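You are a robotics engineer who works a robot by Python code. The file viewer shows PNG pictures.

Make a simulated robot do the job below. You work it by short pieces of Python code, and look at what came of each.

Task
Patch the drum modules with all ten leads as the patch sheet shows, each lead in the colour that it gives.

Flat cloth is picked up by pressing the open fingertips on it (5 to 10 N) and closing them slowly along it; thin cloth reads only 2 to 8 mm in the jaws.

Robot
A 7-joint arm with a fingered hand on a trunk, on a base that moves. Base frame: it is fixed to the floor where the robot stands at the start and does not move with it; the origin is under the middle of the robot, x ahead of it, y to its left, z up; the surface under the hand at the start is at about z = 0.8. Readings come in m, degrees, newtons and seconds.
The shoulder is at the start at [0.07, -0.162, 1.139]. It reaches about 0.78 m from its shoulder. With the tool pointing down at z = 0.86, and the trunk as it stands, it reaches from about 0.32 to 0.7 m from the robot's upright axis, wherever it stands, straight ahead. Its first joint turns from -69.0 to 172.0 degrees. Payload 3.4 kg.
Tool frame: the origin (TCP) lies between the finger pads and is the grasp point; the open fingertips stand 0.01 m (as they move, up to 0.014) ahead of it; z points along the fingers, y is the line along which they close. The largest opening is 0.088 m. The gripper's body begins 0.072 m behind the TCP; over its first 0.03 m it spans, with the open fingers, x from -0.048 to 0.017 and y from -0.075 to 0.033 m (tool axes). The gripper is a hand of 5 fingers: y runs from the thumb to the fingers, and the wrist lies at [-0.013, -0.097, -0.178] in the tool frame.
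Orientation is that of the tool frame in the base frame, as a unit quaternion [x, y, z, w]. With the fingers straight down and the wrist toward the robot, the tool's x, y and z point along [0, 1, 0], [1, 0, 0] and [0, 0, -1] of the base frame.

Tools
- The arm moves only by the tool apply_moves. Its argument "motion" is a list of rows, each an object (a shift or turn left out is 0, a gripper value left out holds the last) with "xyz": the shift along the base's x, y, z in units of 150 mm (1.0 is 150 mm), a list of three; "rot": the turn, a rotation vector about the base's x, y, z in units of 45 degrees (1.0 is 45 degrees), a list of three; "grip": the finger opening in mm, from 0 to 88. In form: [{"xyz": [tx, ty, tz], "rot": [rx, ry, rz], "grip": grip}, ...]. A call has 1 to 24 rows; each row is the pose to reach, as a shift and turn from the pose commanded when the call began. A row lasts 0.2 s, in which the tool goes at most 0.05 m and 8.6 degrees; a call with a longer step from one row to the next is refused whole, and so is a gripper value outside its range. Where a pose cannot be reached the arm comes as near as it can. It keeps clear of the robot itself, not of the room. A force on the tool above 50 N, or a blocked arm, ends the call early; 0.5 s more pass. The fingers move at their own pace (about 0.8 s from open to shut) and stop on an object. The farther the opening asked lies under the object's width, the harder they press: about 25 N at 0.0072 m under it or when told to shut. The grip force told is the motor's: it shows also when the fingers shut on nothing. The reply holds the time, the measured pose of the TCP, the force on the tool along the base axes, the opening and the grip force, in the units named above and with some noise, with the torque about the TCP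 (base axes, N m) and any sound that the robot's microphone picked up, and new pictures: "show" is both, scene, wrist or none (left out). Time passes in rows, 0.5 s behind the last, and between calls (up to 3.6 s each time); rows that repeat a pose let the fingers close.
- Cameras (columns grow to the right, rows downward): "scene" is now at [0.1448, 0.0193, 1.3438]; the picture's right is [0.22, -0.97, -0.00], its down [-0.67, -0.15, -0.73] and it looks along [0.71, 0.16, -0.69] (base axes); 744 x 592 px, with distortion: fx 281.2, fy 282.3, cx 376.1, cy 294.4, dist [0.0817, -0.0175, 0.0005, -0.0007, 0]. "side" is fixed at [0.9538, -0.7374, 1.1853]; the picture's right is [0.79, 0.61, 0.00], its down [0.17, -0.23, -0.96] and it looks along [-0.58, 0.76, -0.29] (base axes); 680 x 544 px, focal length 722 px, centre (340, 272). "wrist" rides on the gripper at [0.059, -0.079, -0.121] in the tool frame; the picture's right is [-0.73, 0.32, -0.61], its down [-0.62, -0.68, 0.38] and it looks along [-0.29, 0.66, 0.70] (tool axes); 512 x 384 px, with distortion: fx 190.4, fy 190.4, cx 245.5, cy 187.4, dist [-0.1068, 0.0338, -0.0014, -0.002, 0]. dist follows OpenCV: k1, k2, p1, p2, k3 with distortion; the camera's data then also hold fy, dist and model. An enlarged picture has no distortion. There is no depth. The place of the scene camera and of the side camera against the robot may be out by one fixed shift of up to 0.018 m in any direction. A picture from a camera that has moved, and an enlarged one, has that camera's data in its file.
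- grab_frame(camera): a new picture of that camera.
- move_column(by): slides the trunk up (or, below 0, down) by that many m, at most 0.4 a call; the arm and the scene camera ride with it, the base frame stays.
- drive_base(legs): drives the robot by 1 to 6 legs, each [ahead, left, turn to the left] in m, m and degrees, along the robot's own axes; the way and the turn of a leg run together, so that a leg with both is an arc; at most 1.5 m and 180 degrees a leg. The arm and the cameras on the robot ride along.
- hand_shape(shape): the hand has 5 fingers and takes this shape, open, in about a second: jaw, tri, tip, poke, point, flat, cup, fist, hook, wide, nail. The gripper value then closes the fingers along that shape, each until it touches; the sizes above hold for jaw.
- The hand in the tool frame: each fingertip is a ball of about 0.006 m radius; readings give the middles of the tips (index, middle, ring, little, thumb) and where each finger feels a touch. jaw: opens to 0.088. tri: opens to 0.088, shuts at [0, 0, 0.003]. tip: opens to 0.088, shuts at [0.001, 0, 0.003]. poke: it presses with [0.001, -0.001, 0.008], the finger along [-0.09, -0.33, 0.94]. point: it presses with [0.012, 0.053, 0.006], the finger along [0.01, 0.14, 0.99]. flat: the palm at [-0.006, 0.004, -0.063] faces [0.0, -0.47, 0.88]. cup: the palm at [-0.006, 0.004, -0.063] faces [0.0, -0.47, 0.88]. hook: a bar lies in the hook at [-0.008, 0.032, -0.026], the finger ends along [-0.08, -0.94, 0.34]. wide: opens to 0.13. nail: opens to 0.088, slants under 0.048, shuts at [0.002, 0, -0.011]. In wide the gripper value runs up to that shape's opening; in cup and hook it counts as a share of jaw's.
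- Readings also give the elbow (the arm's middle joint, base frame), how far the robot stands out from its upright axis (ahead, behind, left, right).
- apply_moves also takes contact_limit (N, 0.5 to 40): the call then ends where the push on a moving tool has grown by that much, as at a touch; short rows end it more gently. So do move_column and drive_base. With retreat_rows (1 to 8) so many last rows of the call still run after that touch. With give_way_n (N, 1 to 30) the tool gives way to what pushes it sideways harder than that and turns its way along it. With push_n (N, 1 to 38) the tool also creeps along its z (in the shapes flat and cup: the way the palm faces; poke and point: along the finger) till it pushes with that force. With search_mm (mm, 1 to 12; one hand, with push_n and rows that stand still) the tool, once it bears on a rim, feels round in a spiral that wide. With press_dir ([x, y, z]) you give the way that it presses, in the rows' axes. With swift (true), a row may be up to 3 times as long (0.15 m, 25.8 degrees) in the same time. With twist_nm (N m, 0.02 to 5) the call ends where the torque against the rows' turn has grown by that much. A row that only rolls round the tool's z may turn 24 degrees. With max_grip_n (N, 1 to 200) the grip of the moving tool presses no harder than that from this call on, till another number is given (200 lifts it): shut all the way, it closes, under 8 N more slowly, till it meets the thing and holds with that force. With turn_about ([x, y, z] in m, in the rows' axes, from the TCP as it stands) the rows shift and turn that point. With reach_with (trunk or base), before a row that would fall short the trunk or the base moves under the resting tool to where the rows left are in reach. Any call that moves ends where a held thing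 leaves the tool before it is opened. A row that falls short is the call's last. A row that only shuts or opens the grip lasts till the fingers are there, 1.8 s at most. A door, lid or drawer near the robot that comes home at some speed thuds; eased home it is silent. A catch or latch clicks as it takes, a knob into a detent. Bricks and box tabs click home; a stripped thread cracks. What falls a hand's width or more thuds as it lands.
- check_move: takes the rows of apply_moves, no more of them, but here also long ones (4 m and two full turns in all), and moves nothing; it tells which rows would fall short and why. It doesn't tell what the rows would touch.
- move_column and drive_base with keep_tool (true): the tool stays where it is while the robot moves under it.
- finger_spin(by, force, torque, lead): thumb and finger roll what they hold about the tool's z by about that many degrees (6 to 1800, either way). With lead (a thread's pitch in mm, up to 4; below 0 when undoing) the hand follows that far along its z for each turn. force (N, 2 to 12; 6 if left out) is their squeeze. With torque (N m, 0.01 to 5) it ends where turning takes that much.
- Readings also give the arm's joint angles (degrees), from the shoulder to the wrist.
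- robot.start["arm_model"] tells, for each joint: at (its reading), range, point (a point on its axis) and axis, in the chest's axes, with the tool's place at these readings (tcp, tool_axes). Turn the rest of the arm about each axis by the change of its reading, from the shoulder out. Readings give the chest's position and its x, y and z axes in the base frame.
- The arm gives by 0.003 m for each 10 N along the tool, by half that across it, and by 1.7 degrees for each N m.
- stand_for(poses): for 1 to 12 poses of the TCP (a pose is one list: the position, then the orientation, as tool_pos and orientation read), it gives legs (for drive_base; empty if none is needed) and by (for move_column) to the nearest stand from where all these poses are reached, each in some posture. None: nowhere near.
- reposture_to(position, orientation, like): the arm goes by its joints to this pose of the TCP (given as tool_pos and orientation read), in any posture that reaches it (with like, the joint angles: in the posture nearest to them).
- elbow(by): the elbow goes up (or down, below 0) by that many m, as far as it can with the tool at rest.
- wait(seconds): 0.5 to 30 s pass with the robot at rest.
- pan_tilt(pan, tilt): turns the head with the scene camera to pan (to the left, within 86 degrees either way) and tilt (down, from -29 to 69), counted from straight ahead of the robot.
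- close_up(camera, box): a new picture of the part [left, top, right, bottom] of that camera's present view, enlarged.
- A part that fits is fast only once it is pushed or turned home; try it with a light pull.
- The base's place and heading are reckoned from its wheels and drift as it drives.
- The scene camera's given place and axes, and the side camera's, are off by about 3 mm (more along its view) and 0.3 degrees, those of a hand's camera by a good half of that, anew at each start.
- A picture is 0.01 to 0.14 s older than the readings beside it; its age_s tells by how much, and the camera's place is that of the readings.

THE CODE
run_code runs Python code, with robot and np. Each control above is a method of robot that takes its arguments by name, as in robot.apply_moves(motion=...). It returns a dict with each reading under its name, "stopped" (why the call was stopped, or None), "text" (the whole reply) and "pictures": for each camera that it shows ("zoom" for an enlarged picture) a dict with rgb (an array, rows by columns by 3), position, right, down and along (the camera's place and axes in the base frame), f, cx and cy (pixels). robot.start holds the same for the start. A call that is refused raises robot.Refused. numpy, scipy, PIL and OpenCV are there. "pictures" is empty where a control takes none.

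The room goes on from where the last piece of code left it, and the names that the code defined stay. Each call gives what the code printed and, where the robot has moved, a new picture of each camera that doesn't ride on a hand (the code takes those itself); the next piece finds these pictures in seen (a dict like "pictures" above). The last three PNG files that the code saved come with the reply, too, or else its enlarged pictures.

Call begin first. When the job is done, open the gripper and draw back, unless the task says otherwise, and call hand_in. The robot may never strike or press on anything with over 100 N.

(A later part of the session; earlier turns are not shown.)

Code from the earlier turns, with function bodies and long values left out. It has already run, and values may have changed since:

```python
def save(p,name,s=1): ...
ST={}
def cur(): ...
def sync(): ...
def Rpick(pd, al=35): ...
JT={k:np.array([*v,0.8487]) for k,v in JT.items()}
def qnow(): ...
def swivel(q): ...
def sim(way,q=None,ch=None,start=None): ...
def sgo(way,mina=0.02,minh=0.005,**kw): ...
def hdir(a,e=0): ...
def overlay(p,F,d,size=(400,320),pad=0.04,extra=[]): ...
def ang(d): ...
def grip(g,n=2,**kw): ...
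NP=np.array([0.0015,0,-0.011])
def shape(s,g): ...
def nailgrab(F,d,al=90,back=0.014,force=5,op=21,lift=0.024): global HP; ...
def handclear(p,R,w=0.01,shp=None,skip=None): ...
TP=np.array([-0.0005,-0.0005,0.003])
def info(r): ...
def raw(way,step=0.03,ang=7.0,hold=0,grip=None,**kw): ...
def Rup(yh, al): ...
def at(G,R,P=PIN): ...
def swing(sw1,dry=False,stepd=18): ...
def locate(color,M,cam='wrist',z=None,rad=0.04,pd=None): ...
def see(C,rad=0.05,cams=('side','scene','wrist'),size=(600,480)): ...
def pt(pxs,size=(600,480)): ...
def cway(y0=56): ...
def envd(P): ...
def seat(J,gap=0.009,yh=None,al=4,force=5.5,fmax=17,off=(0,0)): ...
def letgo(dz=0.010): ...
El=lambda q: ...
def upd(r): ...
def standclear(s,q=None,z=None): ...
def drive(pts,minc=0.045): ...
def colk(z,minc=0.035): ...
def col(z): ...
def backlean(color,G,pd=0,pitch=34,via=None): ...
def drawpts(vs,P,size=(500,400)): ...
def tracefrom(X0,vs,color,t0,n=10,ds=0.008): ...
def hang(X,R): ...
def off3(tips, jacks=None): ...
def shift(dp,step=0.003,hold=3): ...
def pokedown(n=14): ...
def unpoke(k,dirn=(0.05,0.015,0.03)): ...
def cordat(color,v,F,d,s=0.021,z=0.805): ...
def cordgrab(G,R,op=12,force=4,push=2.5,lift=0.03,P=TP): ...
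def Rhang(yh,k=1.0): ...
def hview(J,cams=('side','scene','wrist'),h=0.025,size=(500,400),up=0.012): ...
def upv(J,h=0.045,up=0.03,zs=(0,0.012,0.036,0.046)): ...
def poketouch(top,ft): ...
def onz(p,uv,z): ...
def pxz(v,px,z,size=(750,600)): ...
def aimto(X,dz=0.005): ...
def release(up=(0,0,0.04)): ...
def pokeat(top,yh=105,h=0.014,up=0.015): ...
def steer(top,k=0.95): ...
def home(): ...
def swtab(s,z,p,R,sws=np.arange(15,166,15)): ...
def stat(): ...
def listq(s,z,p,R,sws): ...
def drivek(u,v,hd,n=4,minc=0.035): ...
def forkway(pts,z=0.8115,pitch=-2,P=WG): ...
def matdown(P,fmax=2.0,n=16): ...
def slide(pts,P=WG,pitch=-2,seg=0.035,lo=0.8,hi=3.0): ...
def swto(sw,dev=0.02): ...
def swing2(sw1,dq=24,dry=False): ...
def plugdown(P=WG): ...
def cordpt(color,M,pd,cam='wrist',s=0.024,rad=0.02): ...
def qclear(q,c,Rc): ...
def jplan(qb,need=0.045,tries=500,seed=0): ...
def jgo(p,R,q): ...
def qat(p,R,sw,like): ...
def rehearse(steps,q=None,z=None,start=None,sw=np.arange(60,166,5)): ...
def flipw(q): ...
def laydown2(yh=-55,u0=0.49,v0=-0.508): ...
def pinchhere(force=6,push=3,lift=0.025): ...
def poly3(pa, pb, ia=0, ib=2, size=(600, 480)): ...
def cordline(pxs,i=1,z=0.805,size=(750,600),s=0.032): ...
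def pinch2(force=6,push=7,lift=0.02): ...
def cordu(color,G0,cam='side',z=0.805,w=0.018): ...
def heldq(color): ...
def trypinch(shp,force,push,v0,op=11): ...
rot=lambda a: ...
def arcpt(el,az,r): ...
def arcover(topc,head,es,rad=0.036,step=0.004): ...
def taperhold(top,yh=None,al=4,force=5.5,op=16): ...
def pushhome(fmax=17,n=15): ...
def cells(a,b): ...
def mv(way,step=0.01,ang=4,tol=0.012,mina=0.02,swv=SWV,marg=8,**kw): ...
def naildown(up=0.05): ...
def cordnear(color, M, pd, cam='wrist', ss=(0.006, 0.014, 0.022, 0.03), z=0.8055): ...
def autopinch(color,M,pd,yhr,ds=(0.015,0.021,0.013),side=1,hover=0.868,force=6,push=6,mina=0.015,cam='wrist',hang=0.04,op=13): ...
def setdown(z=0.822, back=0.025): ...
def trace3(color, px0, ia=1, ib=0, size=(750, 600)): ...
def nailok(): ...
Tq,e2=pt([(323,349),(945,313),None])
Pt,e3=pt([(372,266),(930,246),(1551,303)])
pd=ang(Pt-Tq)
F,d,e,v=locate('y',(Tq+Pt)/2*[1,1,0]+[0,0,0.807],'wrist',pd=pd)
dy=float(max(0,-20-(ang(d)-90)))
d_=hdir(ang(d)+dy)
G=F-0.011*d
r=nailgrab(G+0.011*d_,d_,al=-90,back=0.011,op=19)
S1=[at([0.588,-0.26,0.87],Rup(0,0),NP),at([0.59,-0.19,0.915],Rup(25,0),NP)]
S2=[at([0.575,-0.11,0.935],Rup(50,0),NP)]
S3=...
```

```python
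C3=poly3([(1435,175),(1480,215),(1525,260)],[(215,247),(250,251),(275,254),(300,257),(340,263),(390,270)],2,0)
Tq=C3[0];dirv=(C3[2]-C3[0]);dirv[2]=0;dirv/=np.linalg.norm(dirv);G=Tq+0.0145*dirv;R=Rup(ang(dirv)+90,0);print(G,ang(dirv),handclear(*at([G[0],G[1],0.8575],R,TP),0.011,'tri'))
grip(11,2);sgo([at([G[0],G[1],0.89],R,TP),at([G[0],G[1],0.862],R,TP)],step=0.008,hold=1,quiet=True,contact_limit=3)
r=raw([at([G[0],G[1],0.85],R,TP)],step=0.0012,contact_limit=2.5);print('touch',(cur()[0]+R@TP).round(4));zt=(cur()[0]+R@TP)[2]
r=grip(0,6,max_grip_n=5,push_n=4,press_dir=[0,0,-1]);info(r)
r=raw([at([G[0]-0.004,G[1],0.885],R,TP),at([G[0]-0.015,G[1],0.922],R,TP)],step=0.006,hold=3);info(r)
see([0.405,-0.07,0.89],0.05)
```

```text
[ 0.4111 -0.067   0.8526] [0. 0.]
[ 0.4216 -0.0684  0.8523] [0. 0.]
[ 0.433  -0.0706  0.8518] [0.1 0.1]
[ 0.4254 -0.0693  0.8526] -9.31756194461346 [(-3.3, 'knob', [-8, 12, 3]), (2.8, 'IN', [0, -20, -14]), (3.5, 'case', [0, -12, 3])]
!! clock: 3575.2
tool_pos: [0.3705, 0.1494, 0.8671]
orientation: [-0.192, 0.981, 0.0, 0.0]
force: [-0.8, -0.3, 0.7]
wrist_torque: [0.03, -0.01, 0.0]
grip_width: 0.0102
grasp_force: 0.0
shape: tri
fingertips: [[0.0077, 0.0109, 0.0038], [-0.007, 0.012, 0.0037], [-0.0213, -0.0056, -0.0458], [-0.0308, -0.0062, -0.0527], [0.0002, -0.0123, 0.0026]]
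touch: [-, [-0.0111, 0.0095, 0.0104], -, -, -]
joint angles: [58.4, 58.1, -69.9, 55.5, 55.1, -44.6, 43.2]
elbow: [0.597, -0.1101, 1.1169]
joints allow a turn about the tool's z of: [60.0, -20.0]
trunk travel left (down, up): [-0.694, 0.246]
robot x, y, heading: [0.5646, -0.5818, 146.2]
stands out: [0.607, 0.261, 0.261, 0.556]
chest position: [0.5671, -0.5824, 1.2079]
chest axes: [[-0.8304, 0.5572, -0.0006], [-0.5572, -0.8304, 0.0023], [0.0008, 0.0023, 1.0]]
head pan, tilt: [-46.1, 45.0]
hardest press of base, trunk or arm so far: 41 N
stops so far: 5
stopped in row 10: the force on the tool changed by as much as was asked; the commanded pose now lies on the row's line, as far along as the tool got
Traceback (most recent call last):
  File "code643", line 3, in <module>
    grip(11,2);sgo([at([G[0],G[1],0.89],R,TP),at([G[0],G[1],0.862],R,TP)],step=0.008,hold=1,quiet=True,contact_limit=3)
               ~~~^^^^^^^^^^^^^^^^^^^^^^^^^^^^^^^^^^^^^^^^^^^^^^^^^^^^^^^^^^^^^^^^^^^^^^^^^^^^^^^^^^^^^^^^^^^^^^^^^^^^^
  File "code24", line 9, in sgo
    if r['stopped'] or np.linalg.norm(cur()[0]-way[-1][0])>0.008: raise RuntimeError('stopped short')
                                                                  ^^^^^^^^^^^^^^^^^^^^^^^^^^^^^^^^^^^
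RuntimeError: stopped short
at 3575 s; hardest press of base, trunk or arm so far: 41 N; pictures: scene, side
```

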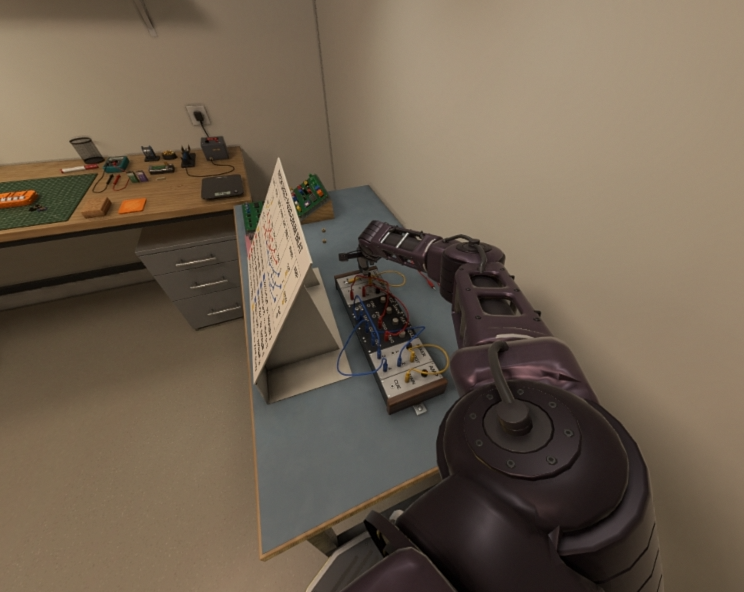

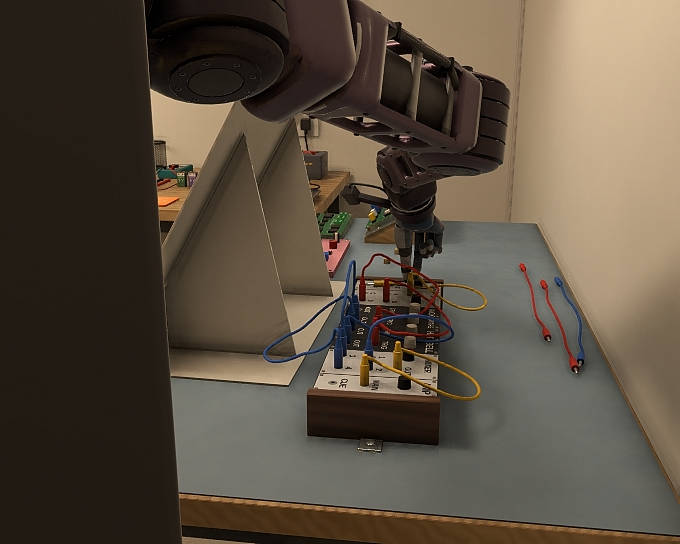

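```python
sync();shift([-0.002,0,0.008],step=0.003,hold=1)
opts=[]
for yh in (88,94,100,106):
    for s_ in (0.0115,0.013,0.0145):
        G=Tq+s_*dirv+[0,0.001,0];hc=[h for h in handclear(*at([G[0],G[1],0.8575],Rup(yh,0),TP),0.009,'tri') if h[1] not in('case','mat')];opts.append((min(hc[0][0],2.0),s_,yh,hc[:2]))
opts.sort(reverse=True);print(opts[:4]);_,s_,yh,hc=opts[0];assert hc[0][0]>0.8
G=Tq+s_*dirv+[0,0.001,0];R=Rup(yh,0)
grip(8,2);sgo([at([G[0],G[1],0.875],R,TP),at([G[0],G[1],0.862],R,TP)],step=0.004,ang=3,hold=1,quiet=True,contact_limit=3)
r=raw([at([G[0],G[1],0.85],R,TP)],step=0.0012,contact_limit=2.5);print('touch',(cur()[0]+R@TP).round(4));info(r)
r=grip(0,6,max_grip_n=5,push_n=3,press_dir=[0,0,-1]);info(r)
r=raw([at([G[0]-0.006,G[1],0.885],R,TP),at([G[0]-0.015,G[1]+0.005,0.922],R,TP)],step=0.006,hold=3);info(r)
see([0.405,-0.07,0.89],0.05)
```

```text
[(2.0, 0.0115, 100, [(2.5, 'IN', [1, -22, -26]), (4.1, 'knob', [-8, 10, 3])]), (2.0, 0.0115, 94, [(2.7, 'knob', [-8, 10, 3]), (3.5, 'IN', [0, -20, -14])]), (1.9, 0.0115, 106, [(1.9, 'IN', [1, -22, -26]), (5.5, 'knob', [-8, 10, 3])]), (1.6, 0.013, 100, [(1.6, 'IN', [1, -22, -26]), (2.6, 'knob', [-8, 10, 3])])]
touch [ 0.4247 -0.0666  0.8573]
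w 0.0094 g 0.0 F [-0.3 -0.7  0.6] tips [[6.6, 9.7, 2.9], [-7.2, 10.2, 2.7], [-0.1, -11.4, 1.8]] touch [None, None, None]  stopped in row 7: the force on the tool changed by as much as was asked; the commanded pose now lies on the row's line, as far along as the tool got
w 0.0000 g 4.4 F [-3.2  0.4  2.2] tips [[8.2, -0.4, 3.2], [-8.4, 5.5, 4.1], [-0.6, -1.3, 2.9]] touch [None, [-10.5, 3.7, 4.4], None]  
w 0.0000 g 4.8 F [0.4 0.  1.1] tips [[6.9, 1.6, 2.8], [-7.2, 4.7, 4.0], [-0.6, -1.3, 2.9]] touch [None, None, None]
at 3588 s; hardest press of base, trunk or arm so far: 41 N; pictures: scene, side, a.png
```

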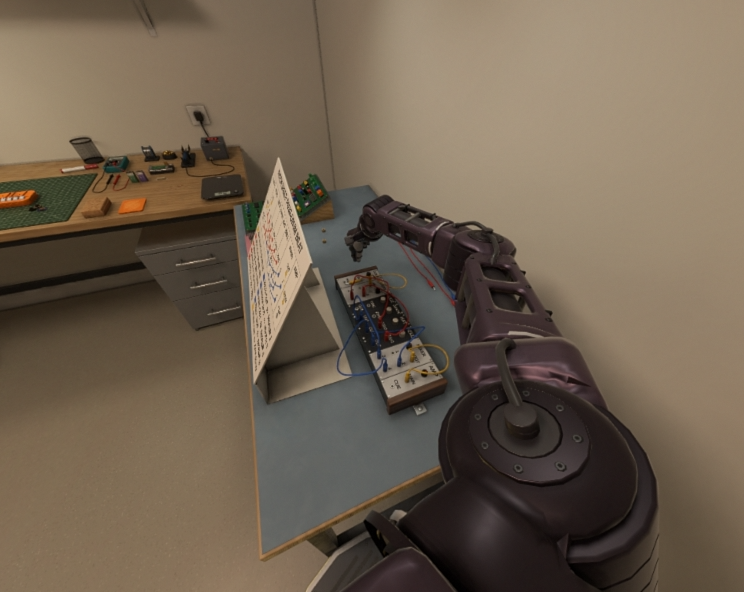

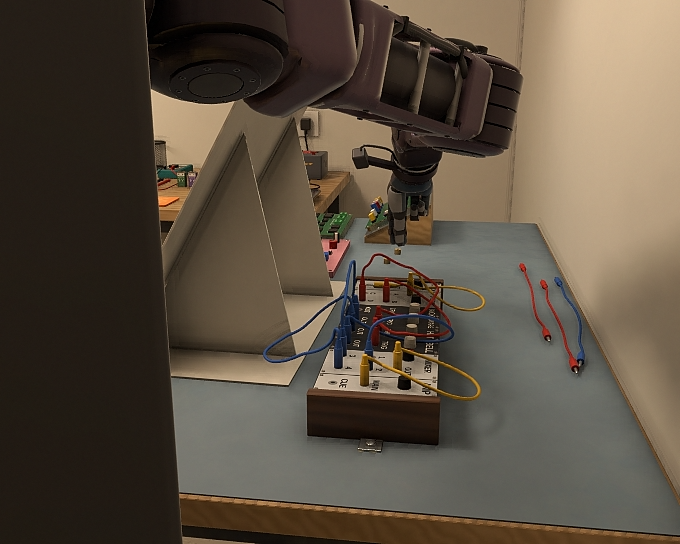

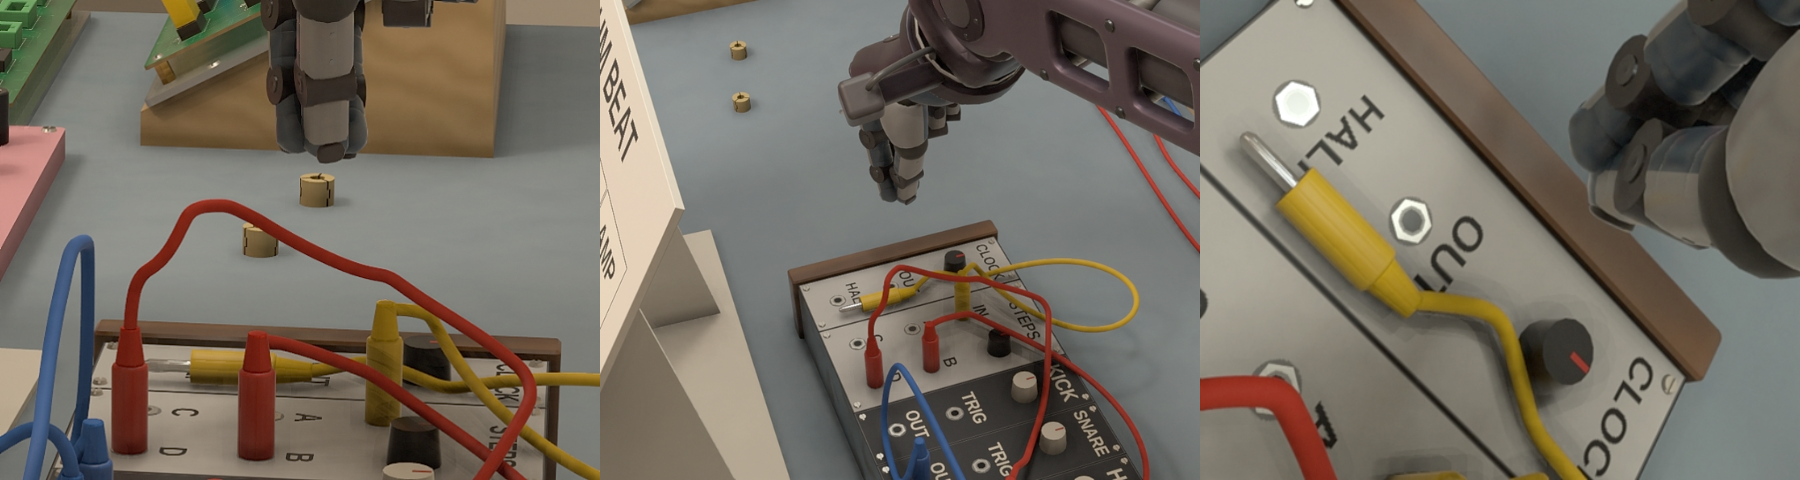

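```python
shape('nail',18);sgo([at([0.395,-0.068,0.90],Rup(86,0),NP)],step=0.01,ang=4,quiet=True,hold=1)
F,d,e,v=locate('y',np.array([0.389,-0.07,0.8525]),'wrist',pd=178);assert e<0.8
G=F-0.012*d;R=Rpick(ang(d),-90);print(handclear(*at([G[0],G[1],0.8555],R,NP),0.018,'nail'))
sgo([at([G[0],G[1],0.864],R,NP)],step=0.008,quiet=True,contact_limit=3)
r=raw([at([G[0],G[1],0.848],R,NP)],step=0.0012,contact_limit=3);print('touch',(cur()[0]+R@NP).round(4),bool(r['stopped']))
r=grip(0,6,max_grip_n=5,push_n=3,press_dir=[0,0,-1]);info(r)
r=raw([at([G[0],G[1],0.884],R,NP),at([G[0]-0.007,G[1]+0.007,0.884],R,NP),at([G[0]-0.007,G[1]+0.007,0.876],R,NP)],step=0.005,hold=2);info(r)
see([0.43,-0.065,0.865],0.045)
```

```text
plug mid [ 0.3886 -0.0769  0.8525] ang -179.9 err 0.20
[(1.2, 'case', [2, 13, -10]), (2.9, 'cheek', [3, 30, -15]), (10.5, 'B', [4, -36, -40])]
touch [ 0.3898 -0.077   0.8572] True
w 0.0062 g 4.9 F [-0.   0.4  2.1] tips [[2.0, 6.2, -11.4], [1.9, -11.4, -12.6]] touch [[3.5, 4.1, -9.2], [1.9, -7.3, -10.3]]  
w 0.0048 g 4.6 F [-1.  -0.5 -0.7] tips [[3.5, 5.8, -10.2], [1.6, -10.9, -12.0]] touch [[3.2, 3.1, -9.7], [2.3, -6.7, -10.9]]
at 3603 s; hardest press of base, trunk or arm so far: 41 N; pictures: scene, side, a.png
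```

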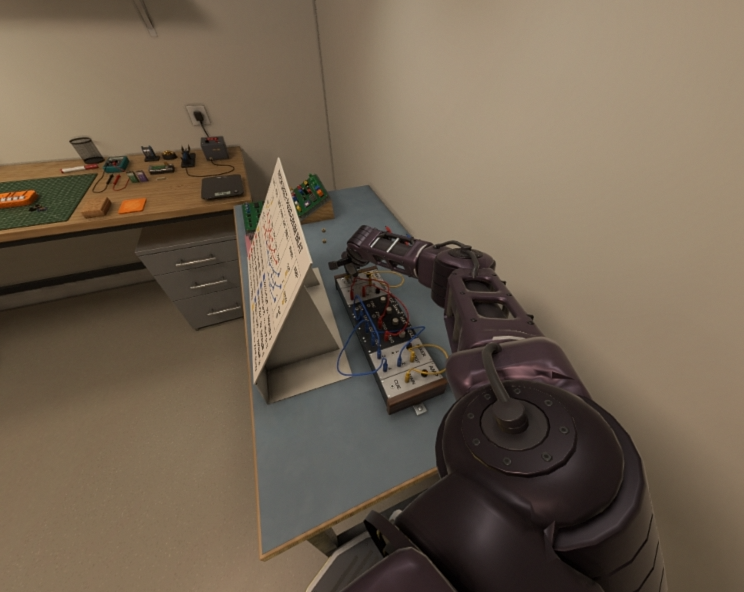

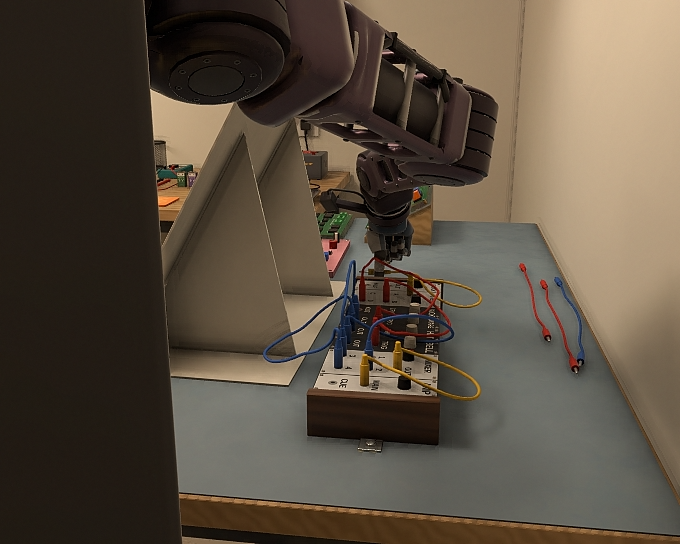

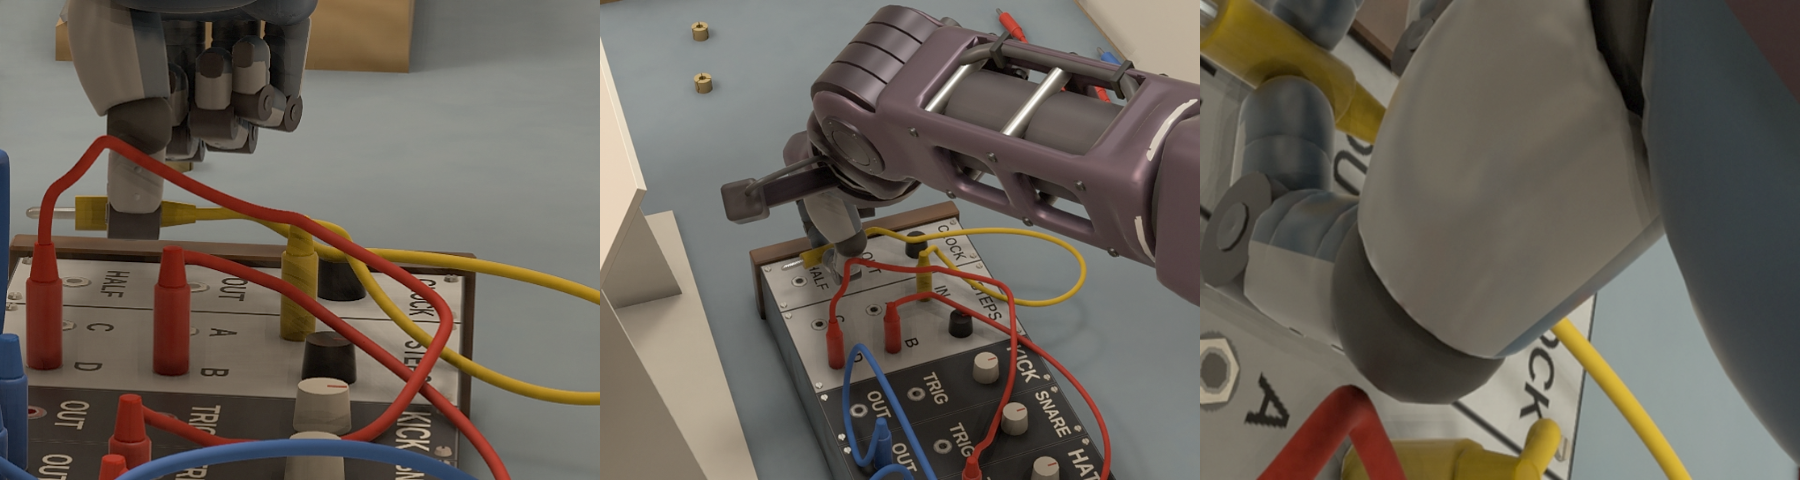

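```python
shift([-0.001,0.001,0],hold=1);naildown(0.06);sgo([at([0.42,-0.06,0.925],Rup(88,0),TP)],step=0.012,ang=5,quiet=True);shape('tri',10);stat()
see([0.42,-0.065,0.858],0.04)
```

```text
down [ 0.3799 -0.0681  0.8554]
z 1.210 sw 82 clear [0.122 0.108] [61, 60, -62, 58, 60, -51, 29] [ 0.419 -0.061  0.929]
at 3615 s; hardest press of base, trunk or arm so far: 41 N; pictures: scene, side, a.png
```

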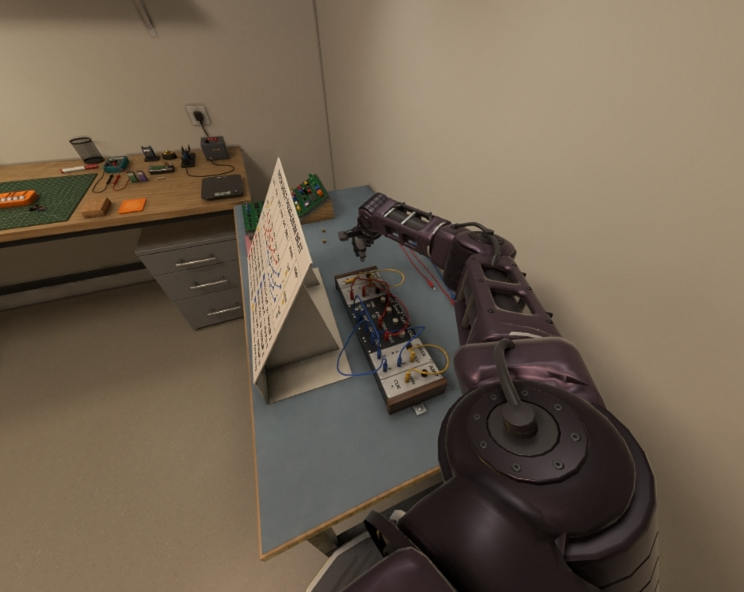

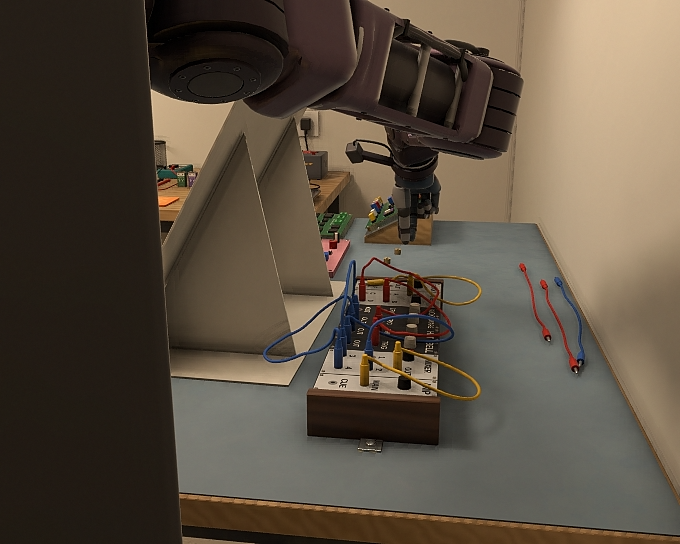

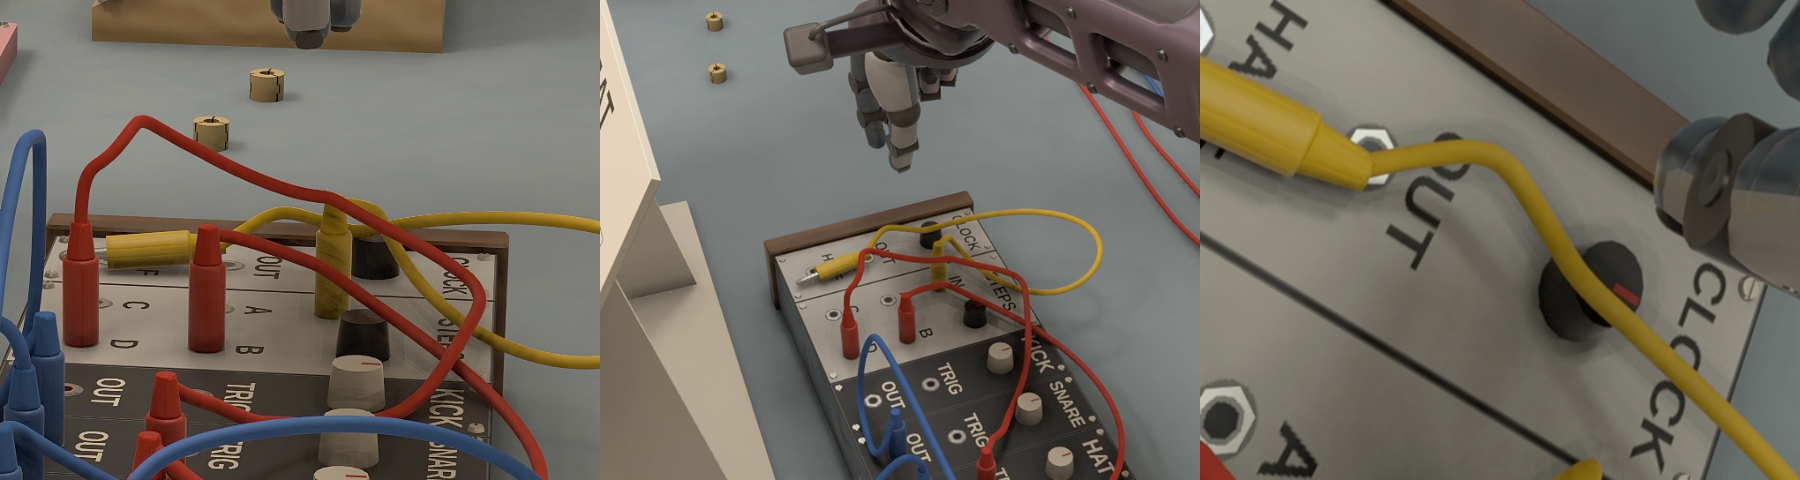

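```python
C3=poly3([(1372,165),(1430,153),(1482,154),(1525,195)],[(222,243),(245,228),(268,214),(290,213),(315,220),(370,228)],2,0)
def floatpinch(G,yh,al=0,op=10,force=6,up=0.04,minc=1.0):
    G=np.array(G,float);R=Rup(yh,al);hc=[h for h in handclear(*at(G,R,TP),op/1e3,'tri')];hc2=handclear(*at(G,R,TP),0.0,'tri');print(G.round(4),hc[:2],hc2[0]);assert hc[0][0]>minc
    sgo([at(G+[0,0,up],R,TP),at(G+[0,0,0.01],R,TP)],step=0.008,ang=4,hold=1,quiet=True,contact_limit=3,grip=op,minh=-0.003)
    r=raw([at(G,R,TP)],step=0.002,hold=2,contact_limit=2.5);info(r)
    r=grip(0,6,max_grip_n=force);info(r);return R
G=0.75*C3[2]+0.25*C3[1];G[2]=max(G[2],0.859);R=floatpinch(G,96)
r=raw([at(G+[-0.005,0,0.03],R,TP),at([0.412,-0.056,0.92],R,TP)],step=0.005,hold=5,contact_limit=4);info(r)
J=JT['CLK_OUT'];hview(J,h=0.04,up=0.028)
```

```text
[ 0.3971 -0.0668  0.8566] [0.7 0.7]
[ 0.4027 -0.0618  0.8592] [0. 0.]
[ 0.4092 -0.059   0.863 ] [0. 0.]
[ 0.4177 -0.0612  0.8647] [0. 0.]
[ 0.4076 -0.0597  0.862 ] [(5.4, 'cheek', [-8, 11, 3]), (8.0, 'case', [0, -12, 3])] (6.8, 'cheek', [-8, 9, 3])
w 0.0100 g 0.1 F [-0.2  0.1  0. ] tips [[6.7, 10.7, 3.5], [-6.7, 11.2, 4.2], [0.0, -12.4, 3.7]] touch [None, None, None]  
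w 0.0000 g 6.1 F [-0.1 -0.  -0.4] tips [[7.3, 1.3, 3.5], [-5.8, 2.8, 5.3], [0.4, -6.8, 4.4]] touch [None, None, None]  
w 0.0000 g 6.0 F [ 0.  -0.5  0.2] tips [[5.2, -1.1, 1.5], [-5.8, 2.8, 5.3], [-1.3, -7.0, 3.9]] touch [None, None, None]  
side [246 367] scene [259 331] wrist [181 234]
at 3625 s; hardest press of base, trunk or arm so far: 41 N; pictures: scene, side, a.png
```

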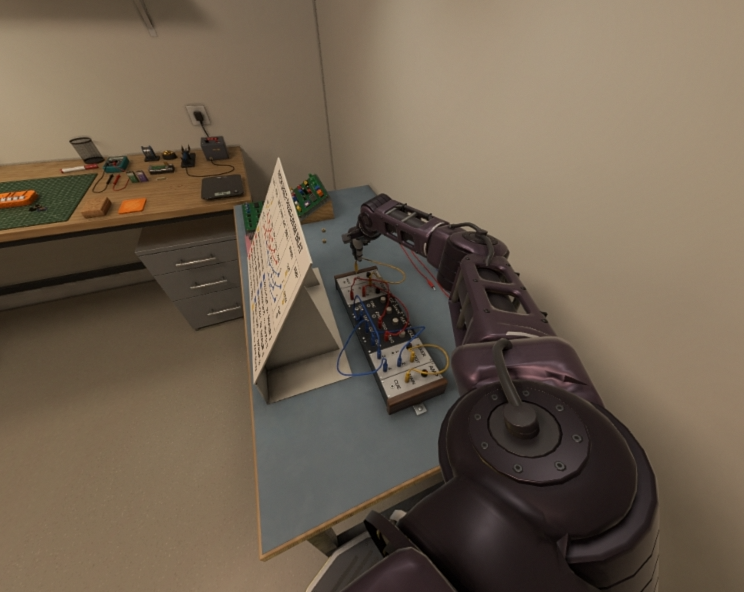

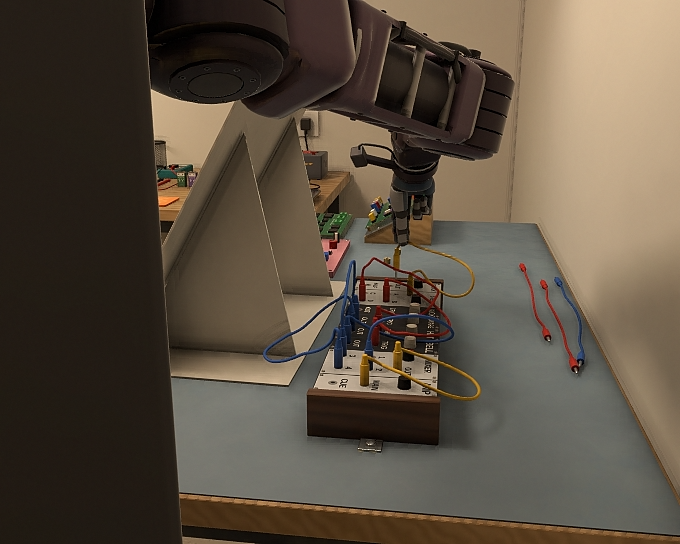

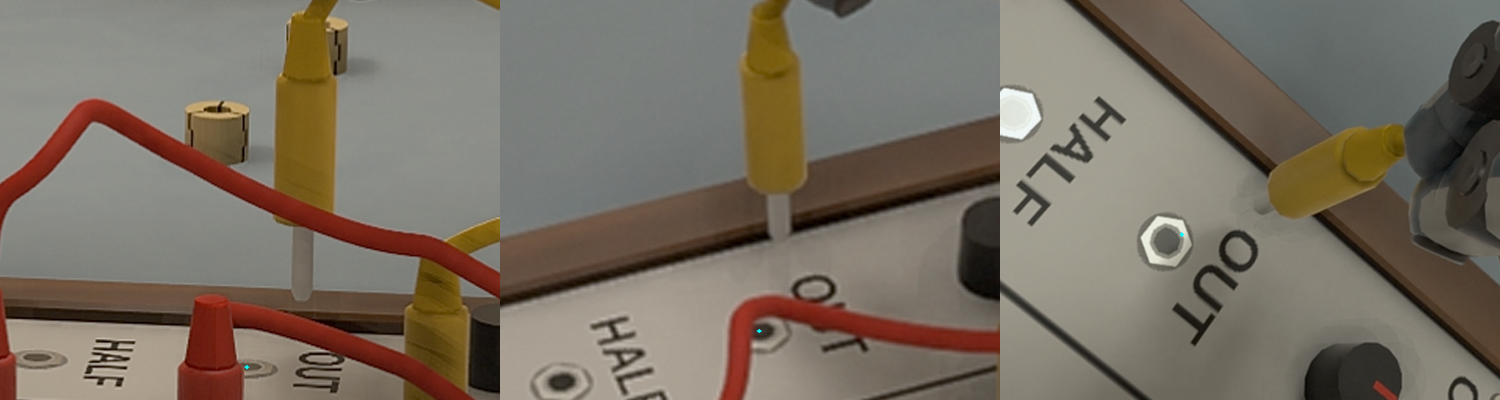

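```python
d=off3([(302,299),(281,241),(257,211)],[(249,367),(263,331),(165,241)])
shift([-d[0],-d[1],0],step=0.003,hold=1);shift([0,0,0.002-d[2]],step=0.002,hold=6);hview(J,h=0.016,up=0.008)
```

```text
tip - jack [ 7.7 11.3  8.3] [0.2 0.5 0.7]
side [247 319] scene [256 293] wrist [195 226]
at 3629 s; hardest press of base, trunk or arm so far: 41 N; pictures: scene, side, a.png
```

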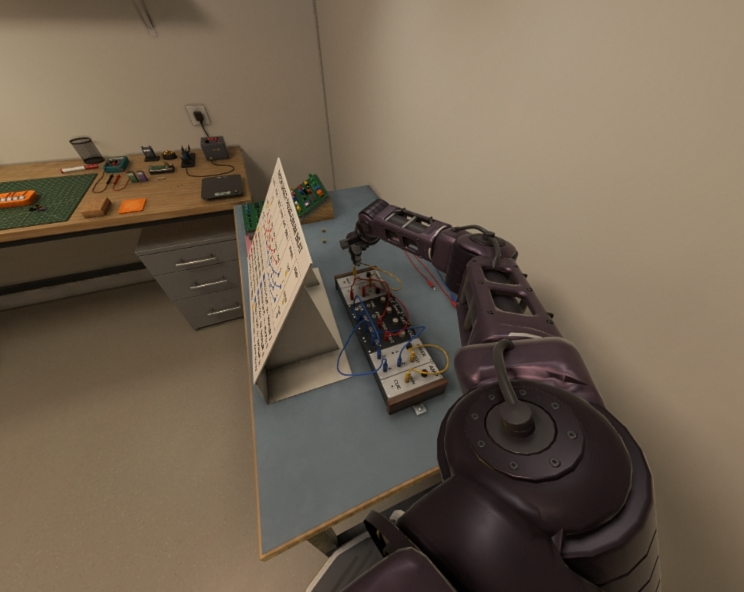

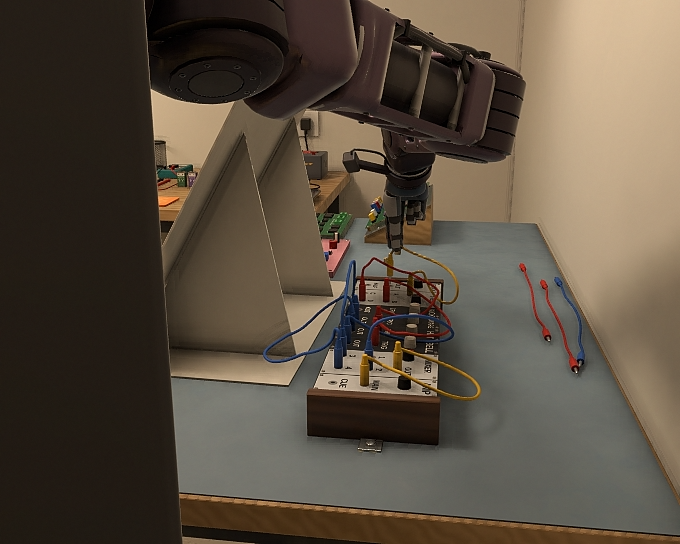

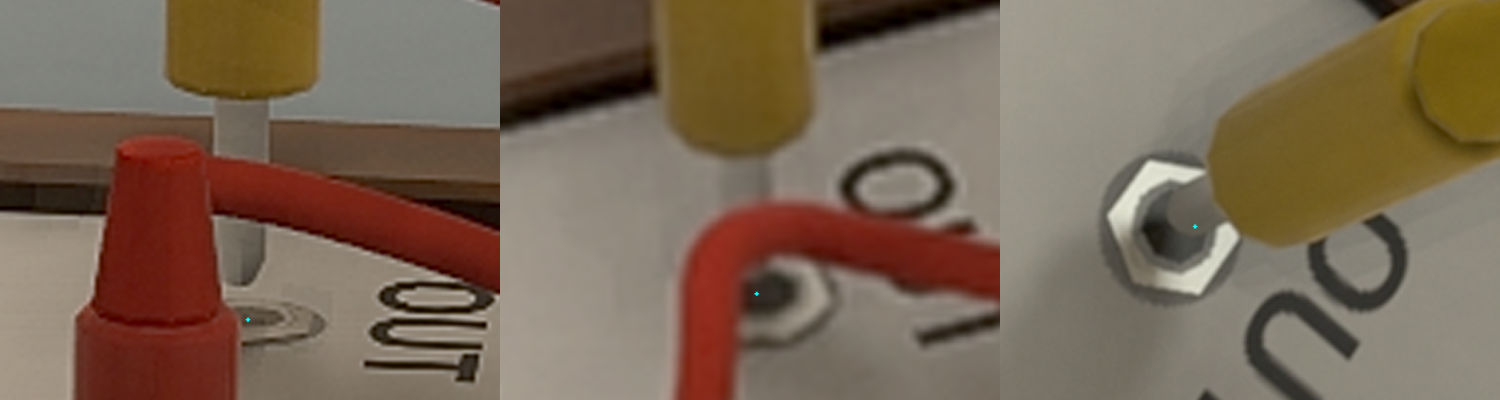

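```python
d=off3([(239,284),(250,266),(181,211)],[(248,318),(263,293),(173,226)])
shift([-d[0],-d[1],0.001-d[2]],step=0.001,hold=4)
p,R=ST['cmd'];r=raw([(p+[0,0,-0.0055],R)],step=0.002,hold=3);info(r);upv(J,h=0.04,up=0.028)
```

```text
tip - jack [-0.7  0.2  2.3] [0.1 0.1 0.1]
w 0.0000 g 6.5 F [-0.8  0.5  0.2] tips [[5.2, -1.1, 1.5], [-5.8, 2.8, 5.3], [-1.3, -7.0, 3.9]] touch [None, None, None]  
side [246 367] scene [259 331] wrist [172 238]
at 3631 s; hardest press of base, trunk or arm so far: 41 N; pictures: scene, side, a.png
```

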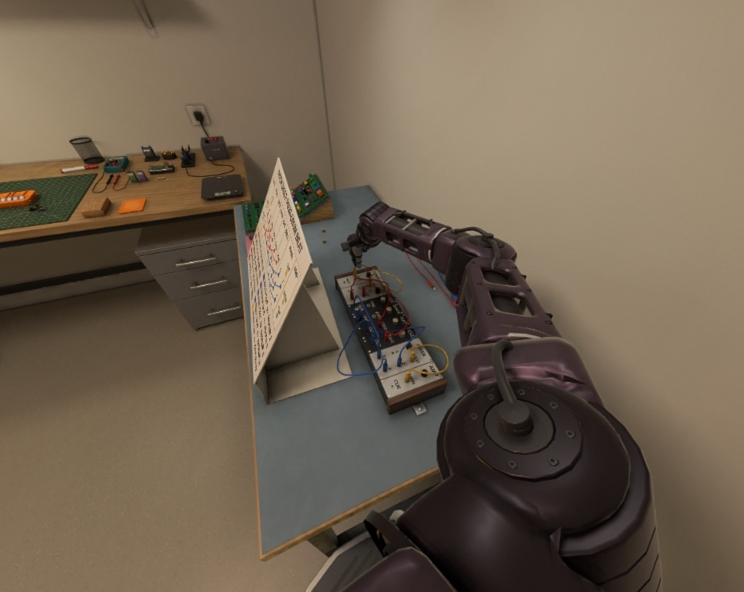

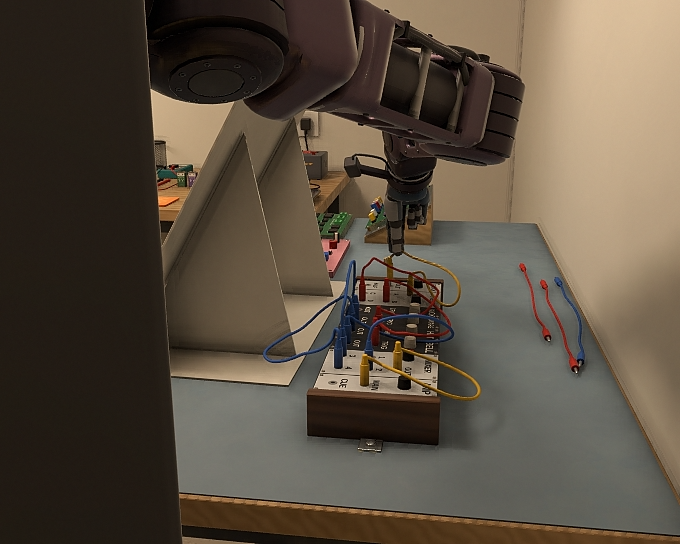

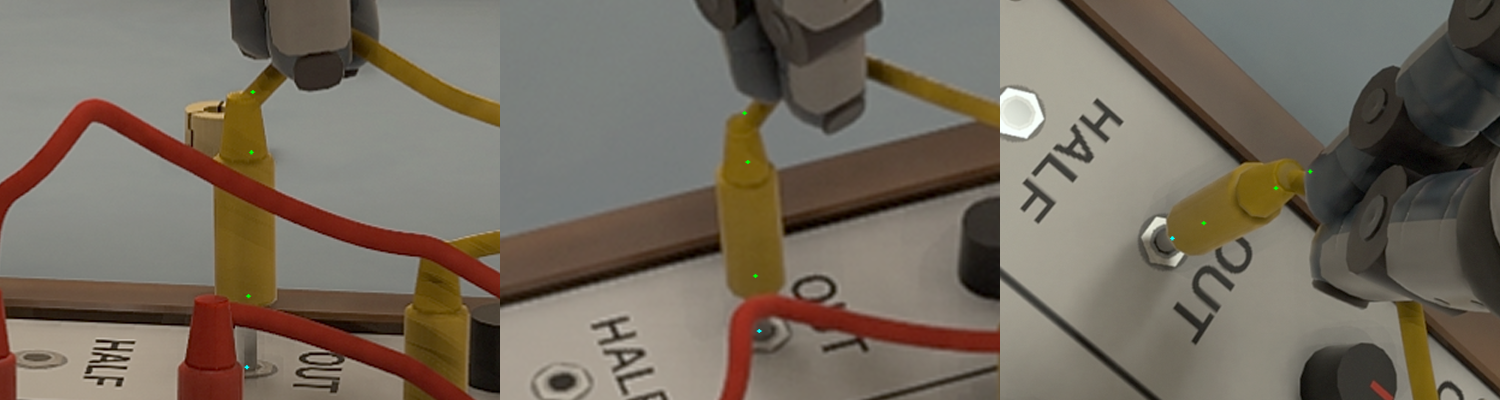

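```python
for w in (3.2,6.4,10): r=grip(w,2)
upv(J,h=0.05,up=0.03)
```

```text
side [247 343] scene [257 312] wrist [183 232]
at 3635 s; hardest press of base, trunk or arm so far: 41 N; pictures: scene, side, a.png
```

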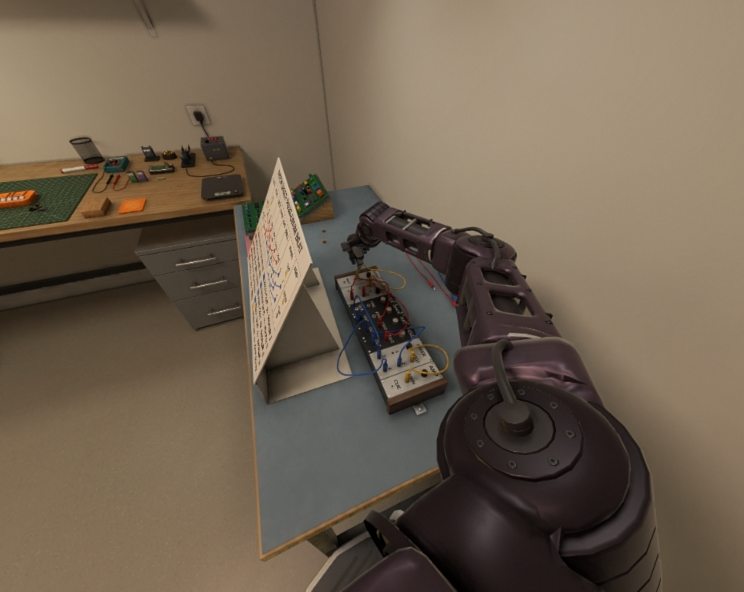

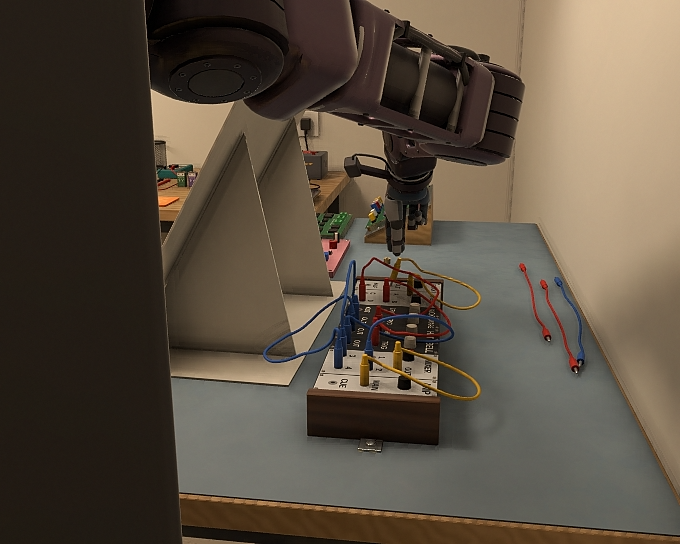

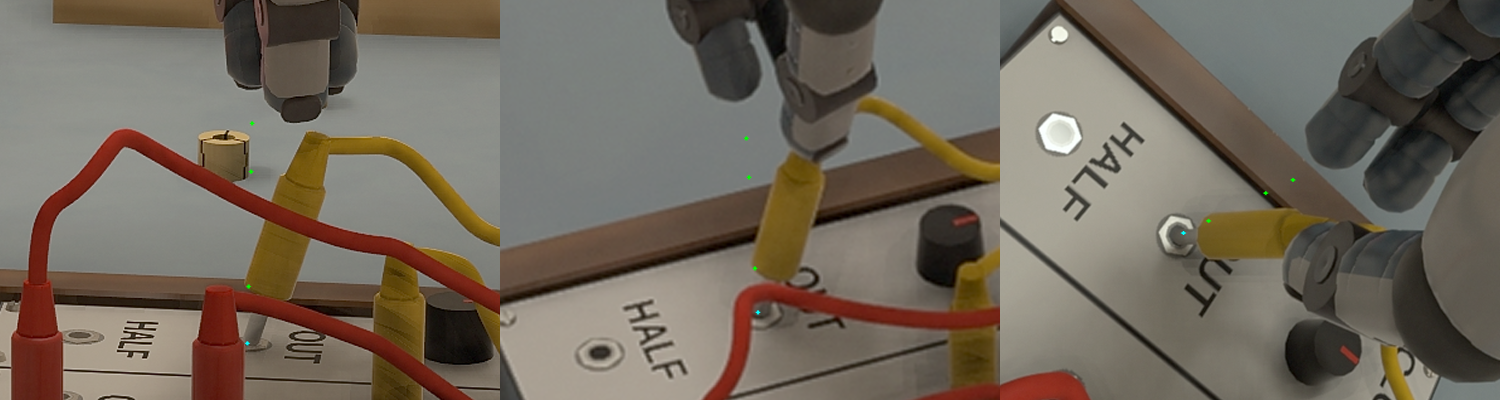

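```python
p,R=ST['cmd'];r=raw([(p+[0,0,0.025],R)],step=0.004,hold=1,contact_limit=3)
top=np.array([0.0125,-0.001,0.0435]);pokeat(top,yh=95,up=0.006);stat()
```

```text
{'q': array([ 44.,  67., -59.,  70.,  44., -22.,  47.]), 'arm': 0.107, 'hand': 0.092, 'marg': 38, 'err': 0.0, 'jump': 11, 'sw': 91}
t=3648 tcp [ 0.4157 -0.064   0.9105] F [-0.6 -0.1  0.8] w 0.0000 g 0.1 elb [ 0.53  -0.451  1.122] q [44, 68, -57, 71, 44, -23, 47] 
side [246 385] scene [260 345] wrist [158 295] 
z 1.210 sw 91 clear [0.113 0.096] [44, 68, -57, 71, 44, -23, 47] [ 0.416 -0.064  0.91 ]
at 3648 s; hardest press of base, trunk or arm so far: 41 N; pictures: scene, side, a.png
```

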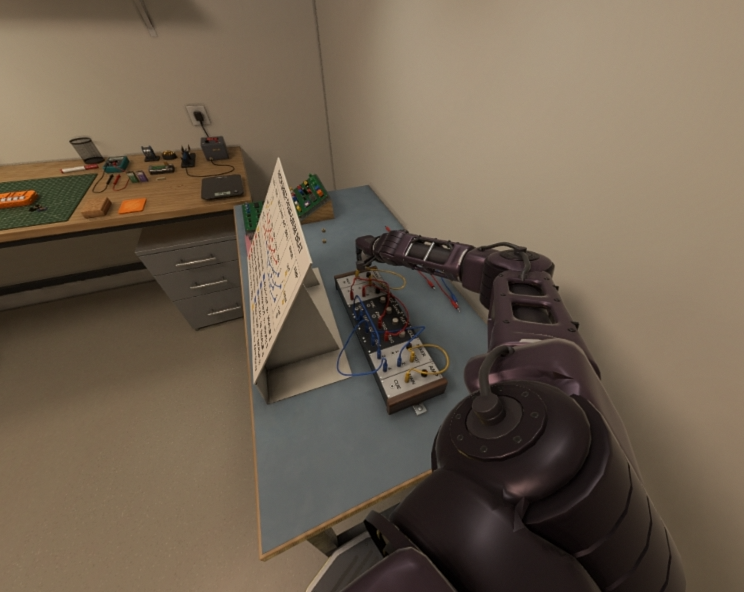

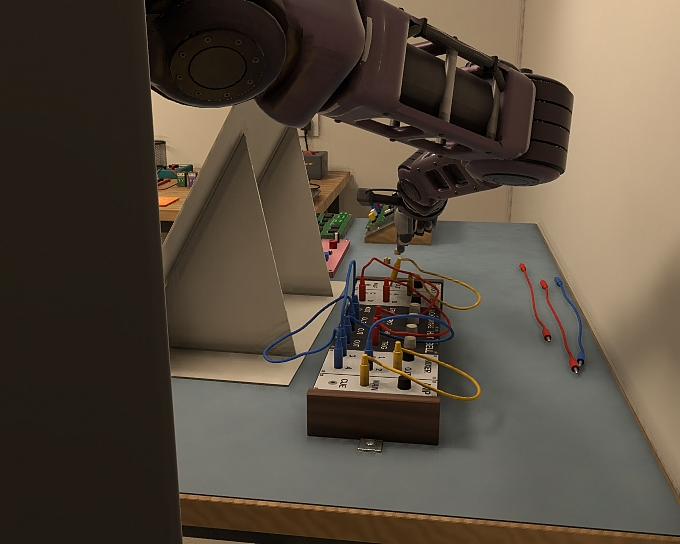

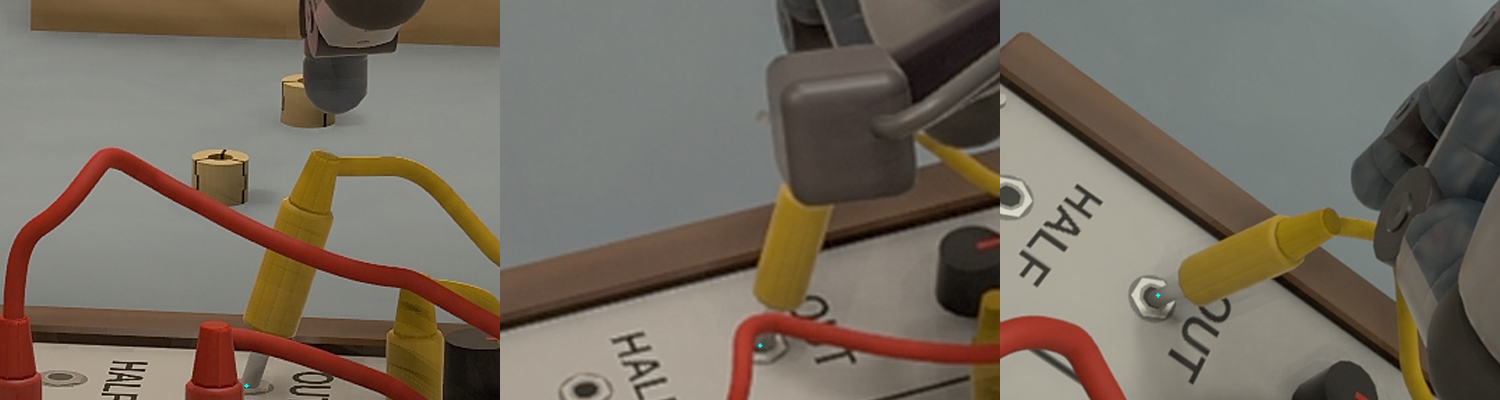

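```python
jk=[(249,386),None,(152,298)]
top=off3([(324,156),None,(331,221)],jk);ft=off3([(335,82),None,(386,174)],jk)
ok=poketouch(top+np.r_[top[:2]*0.07,0],ft);print(ok)
if ok: steer(top,1.05)
upv(J)
```

```text
tip - jack [13.  -0.8 44.3] [0.4 0.4]
tip - jack [14.5  2.4 57.3] [0.5 0.5]
ft [14.2 -4.  58.7] F [-0.  -0.2  0.1] None 
ft [13.4 -3.8 52.2] F [ 0.2  0.  -0.7] None 
ft [12.6 -3.5 50.5] F [ 0.2  0.3 -0.3] None 
ft [13.6 -3.5 51.4] F [0.3 0.  0.1] None 
ft [13.4 -3.5 51.5] F [ 0.2 -0.1 -0.1] None 
ft [13.1 -3.5 49.9] F [ 0.3  0.3 -0.1] None 
ft [12.9 -2.7 49.8] F [-0.2 -0.1  0.4] None 
ft [12.7 -2.8 49.8] F [0.2 0.1 0.2] None 
ft [11.4 -2.8 47.2] F [-0.4  0.1 -0.4] None 
False
side [247 359] scene [258 324] wrist [167 284]
at 3656 s; hardest press of base, trunk or arm so far: 41 N; pictures: scene, side, a.png
```

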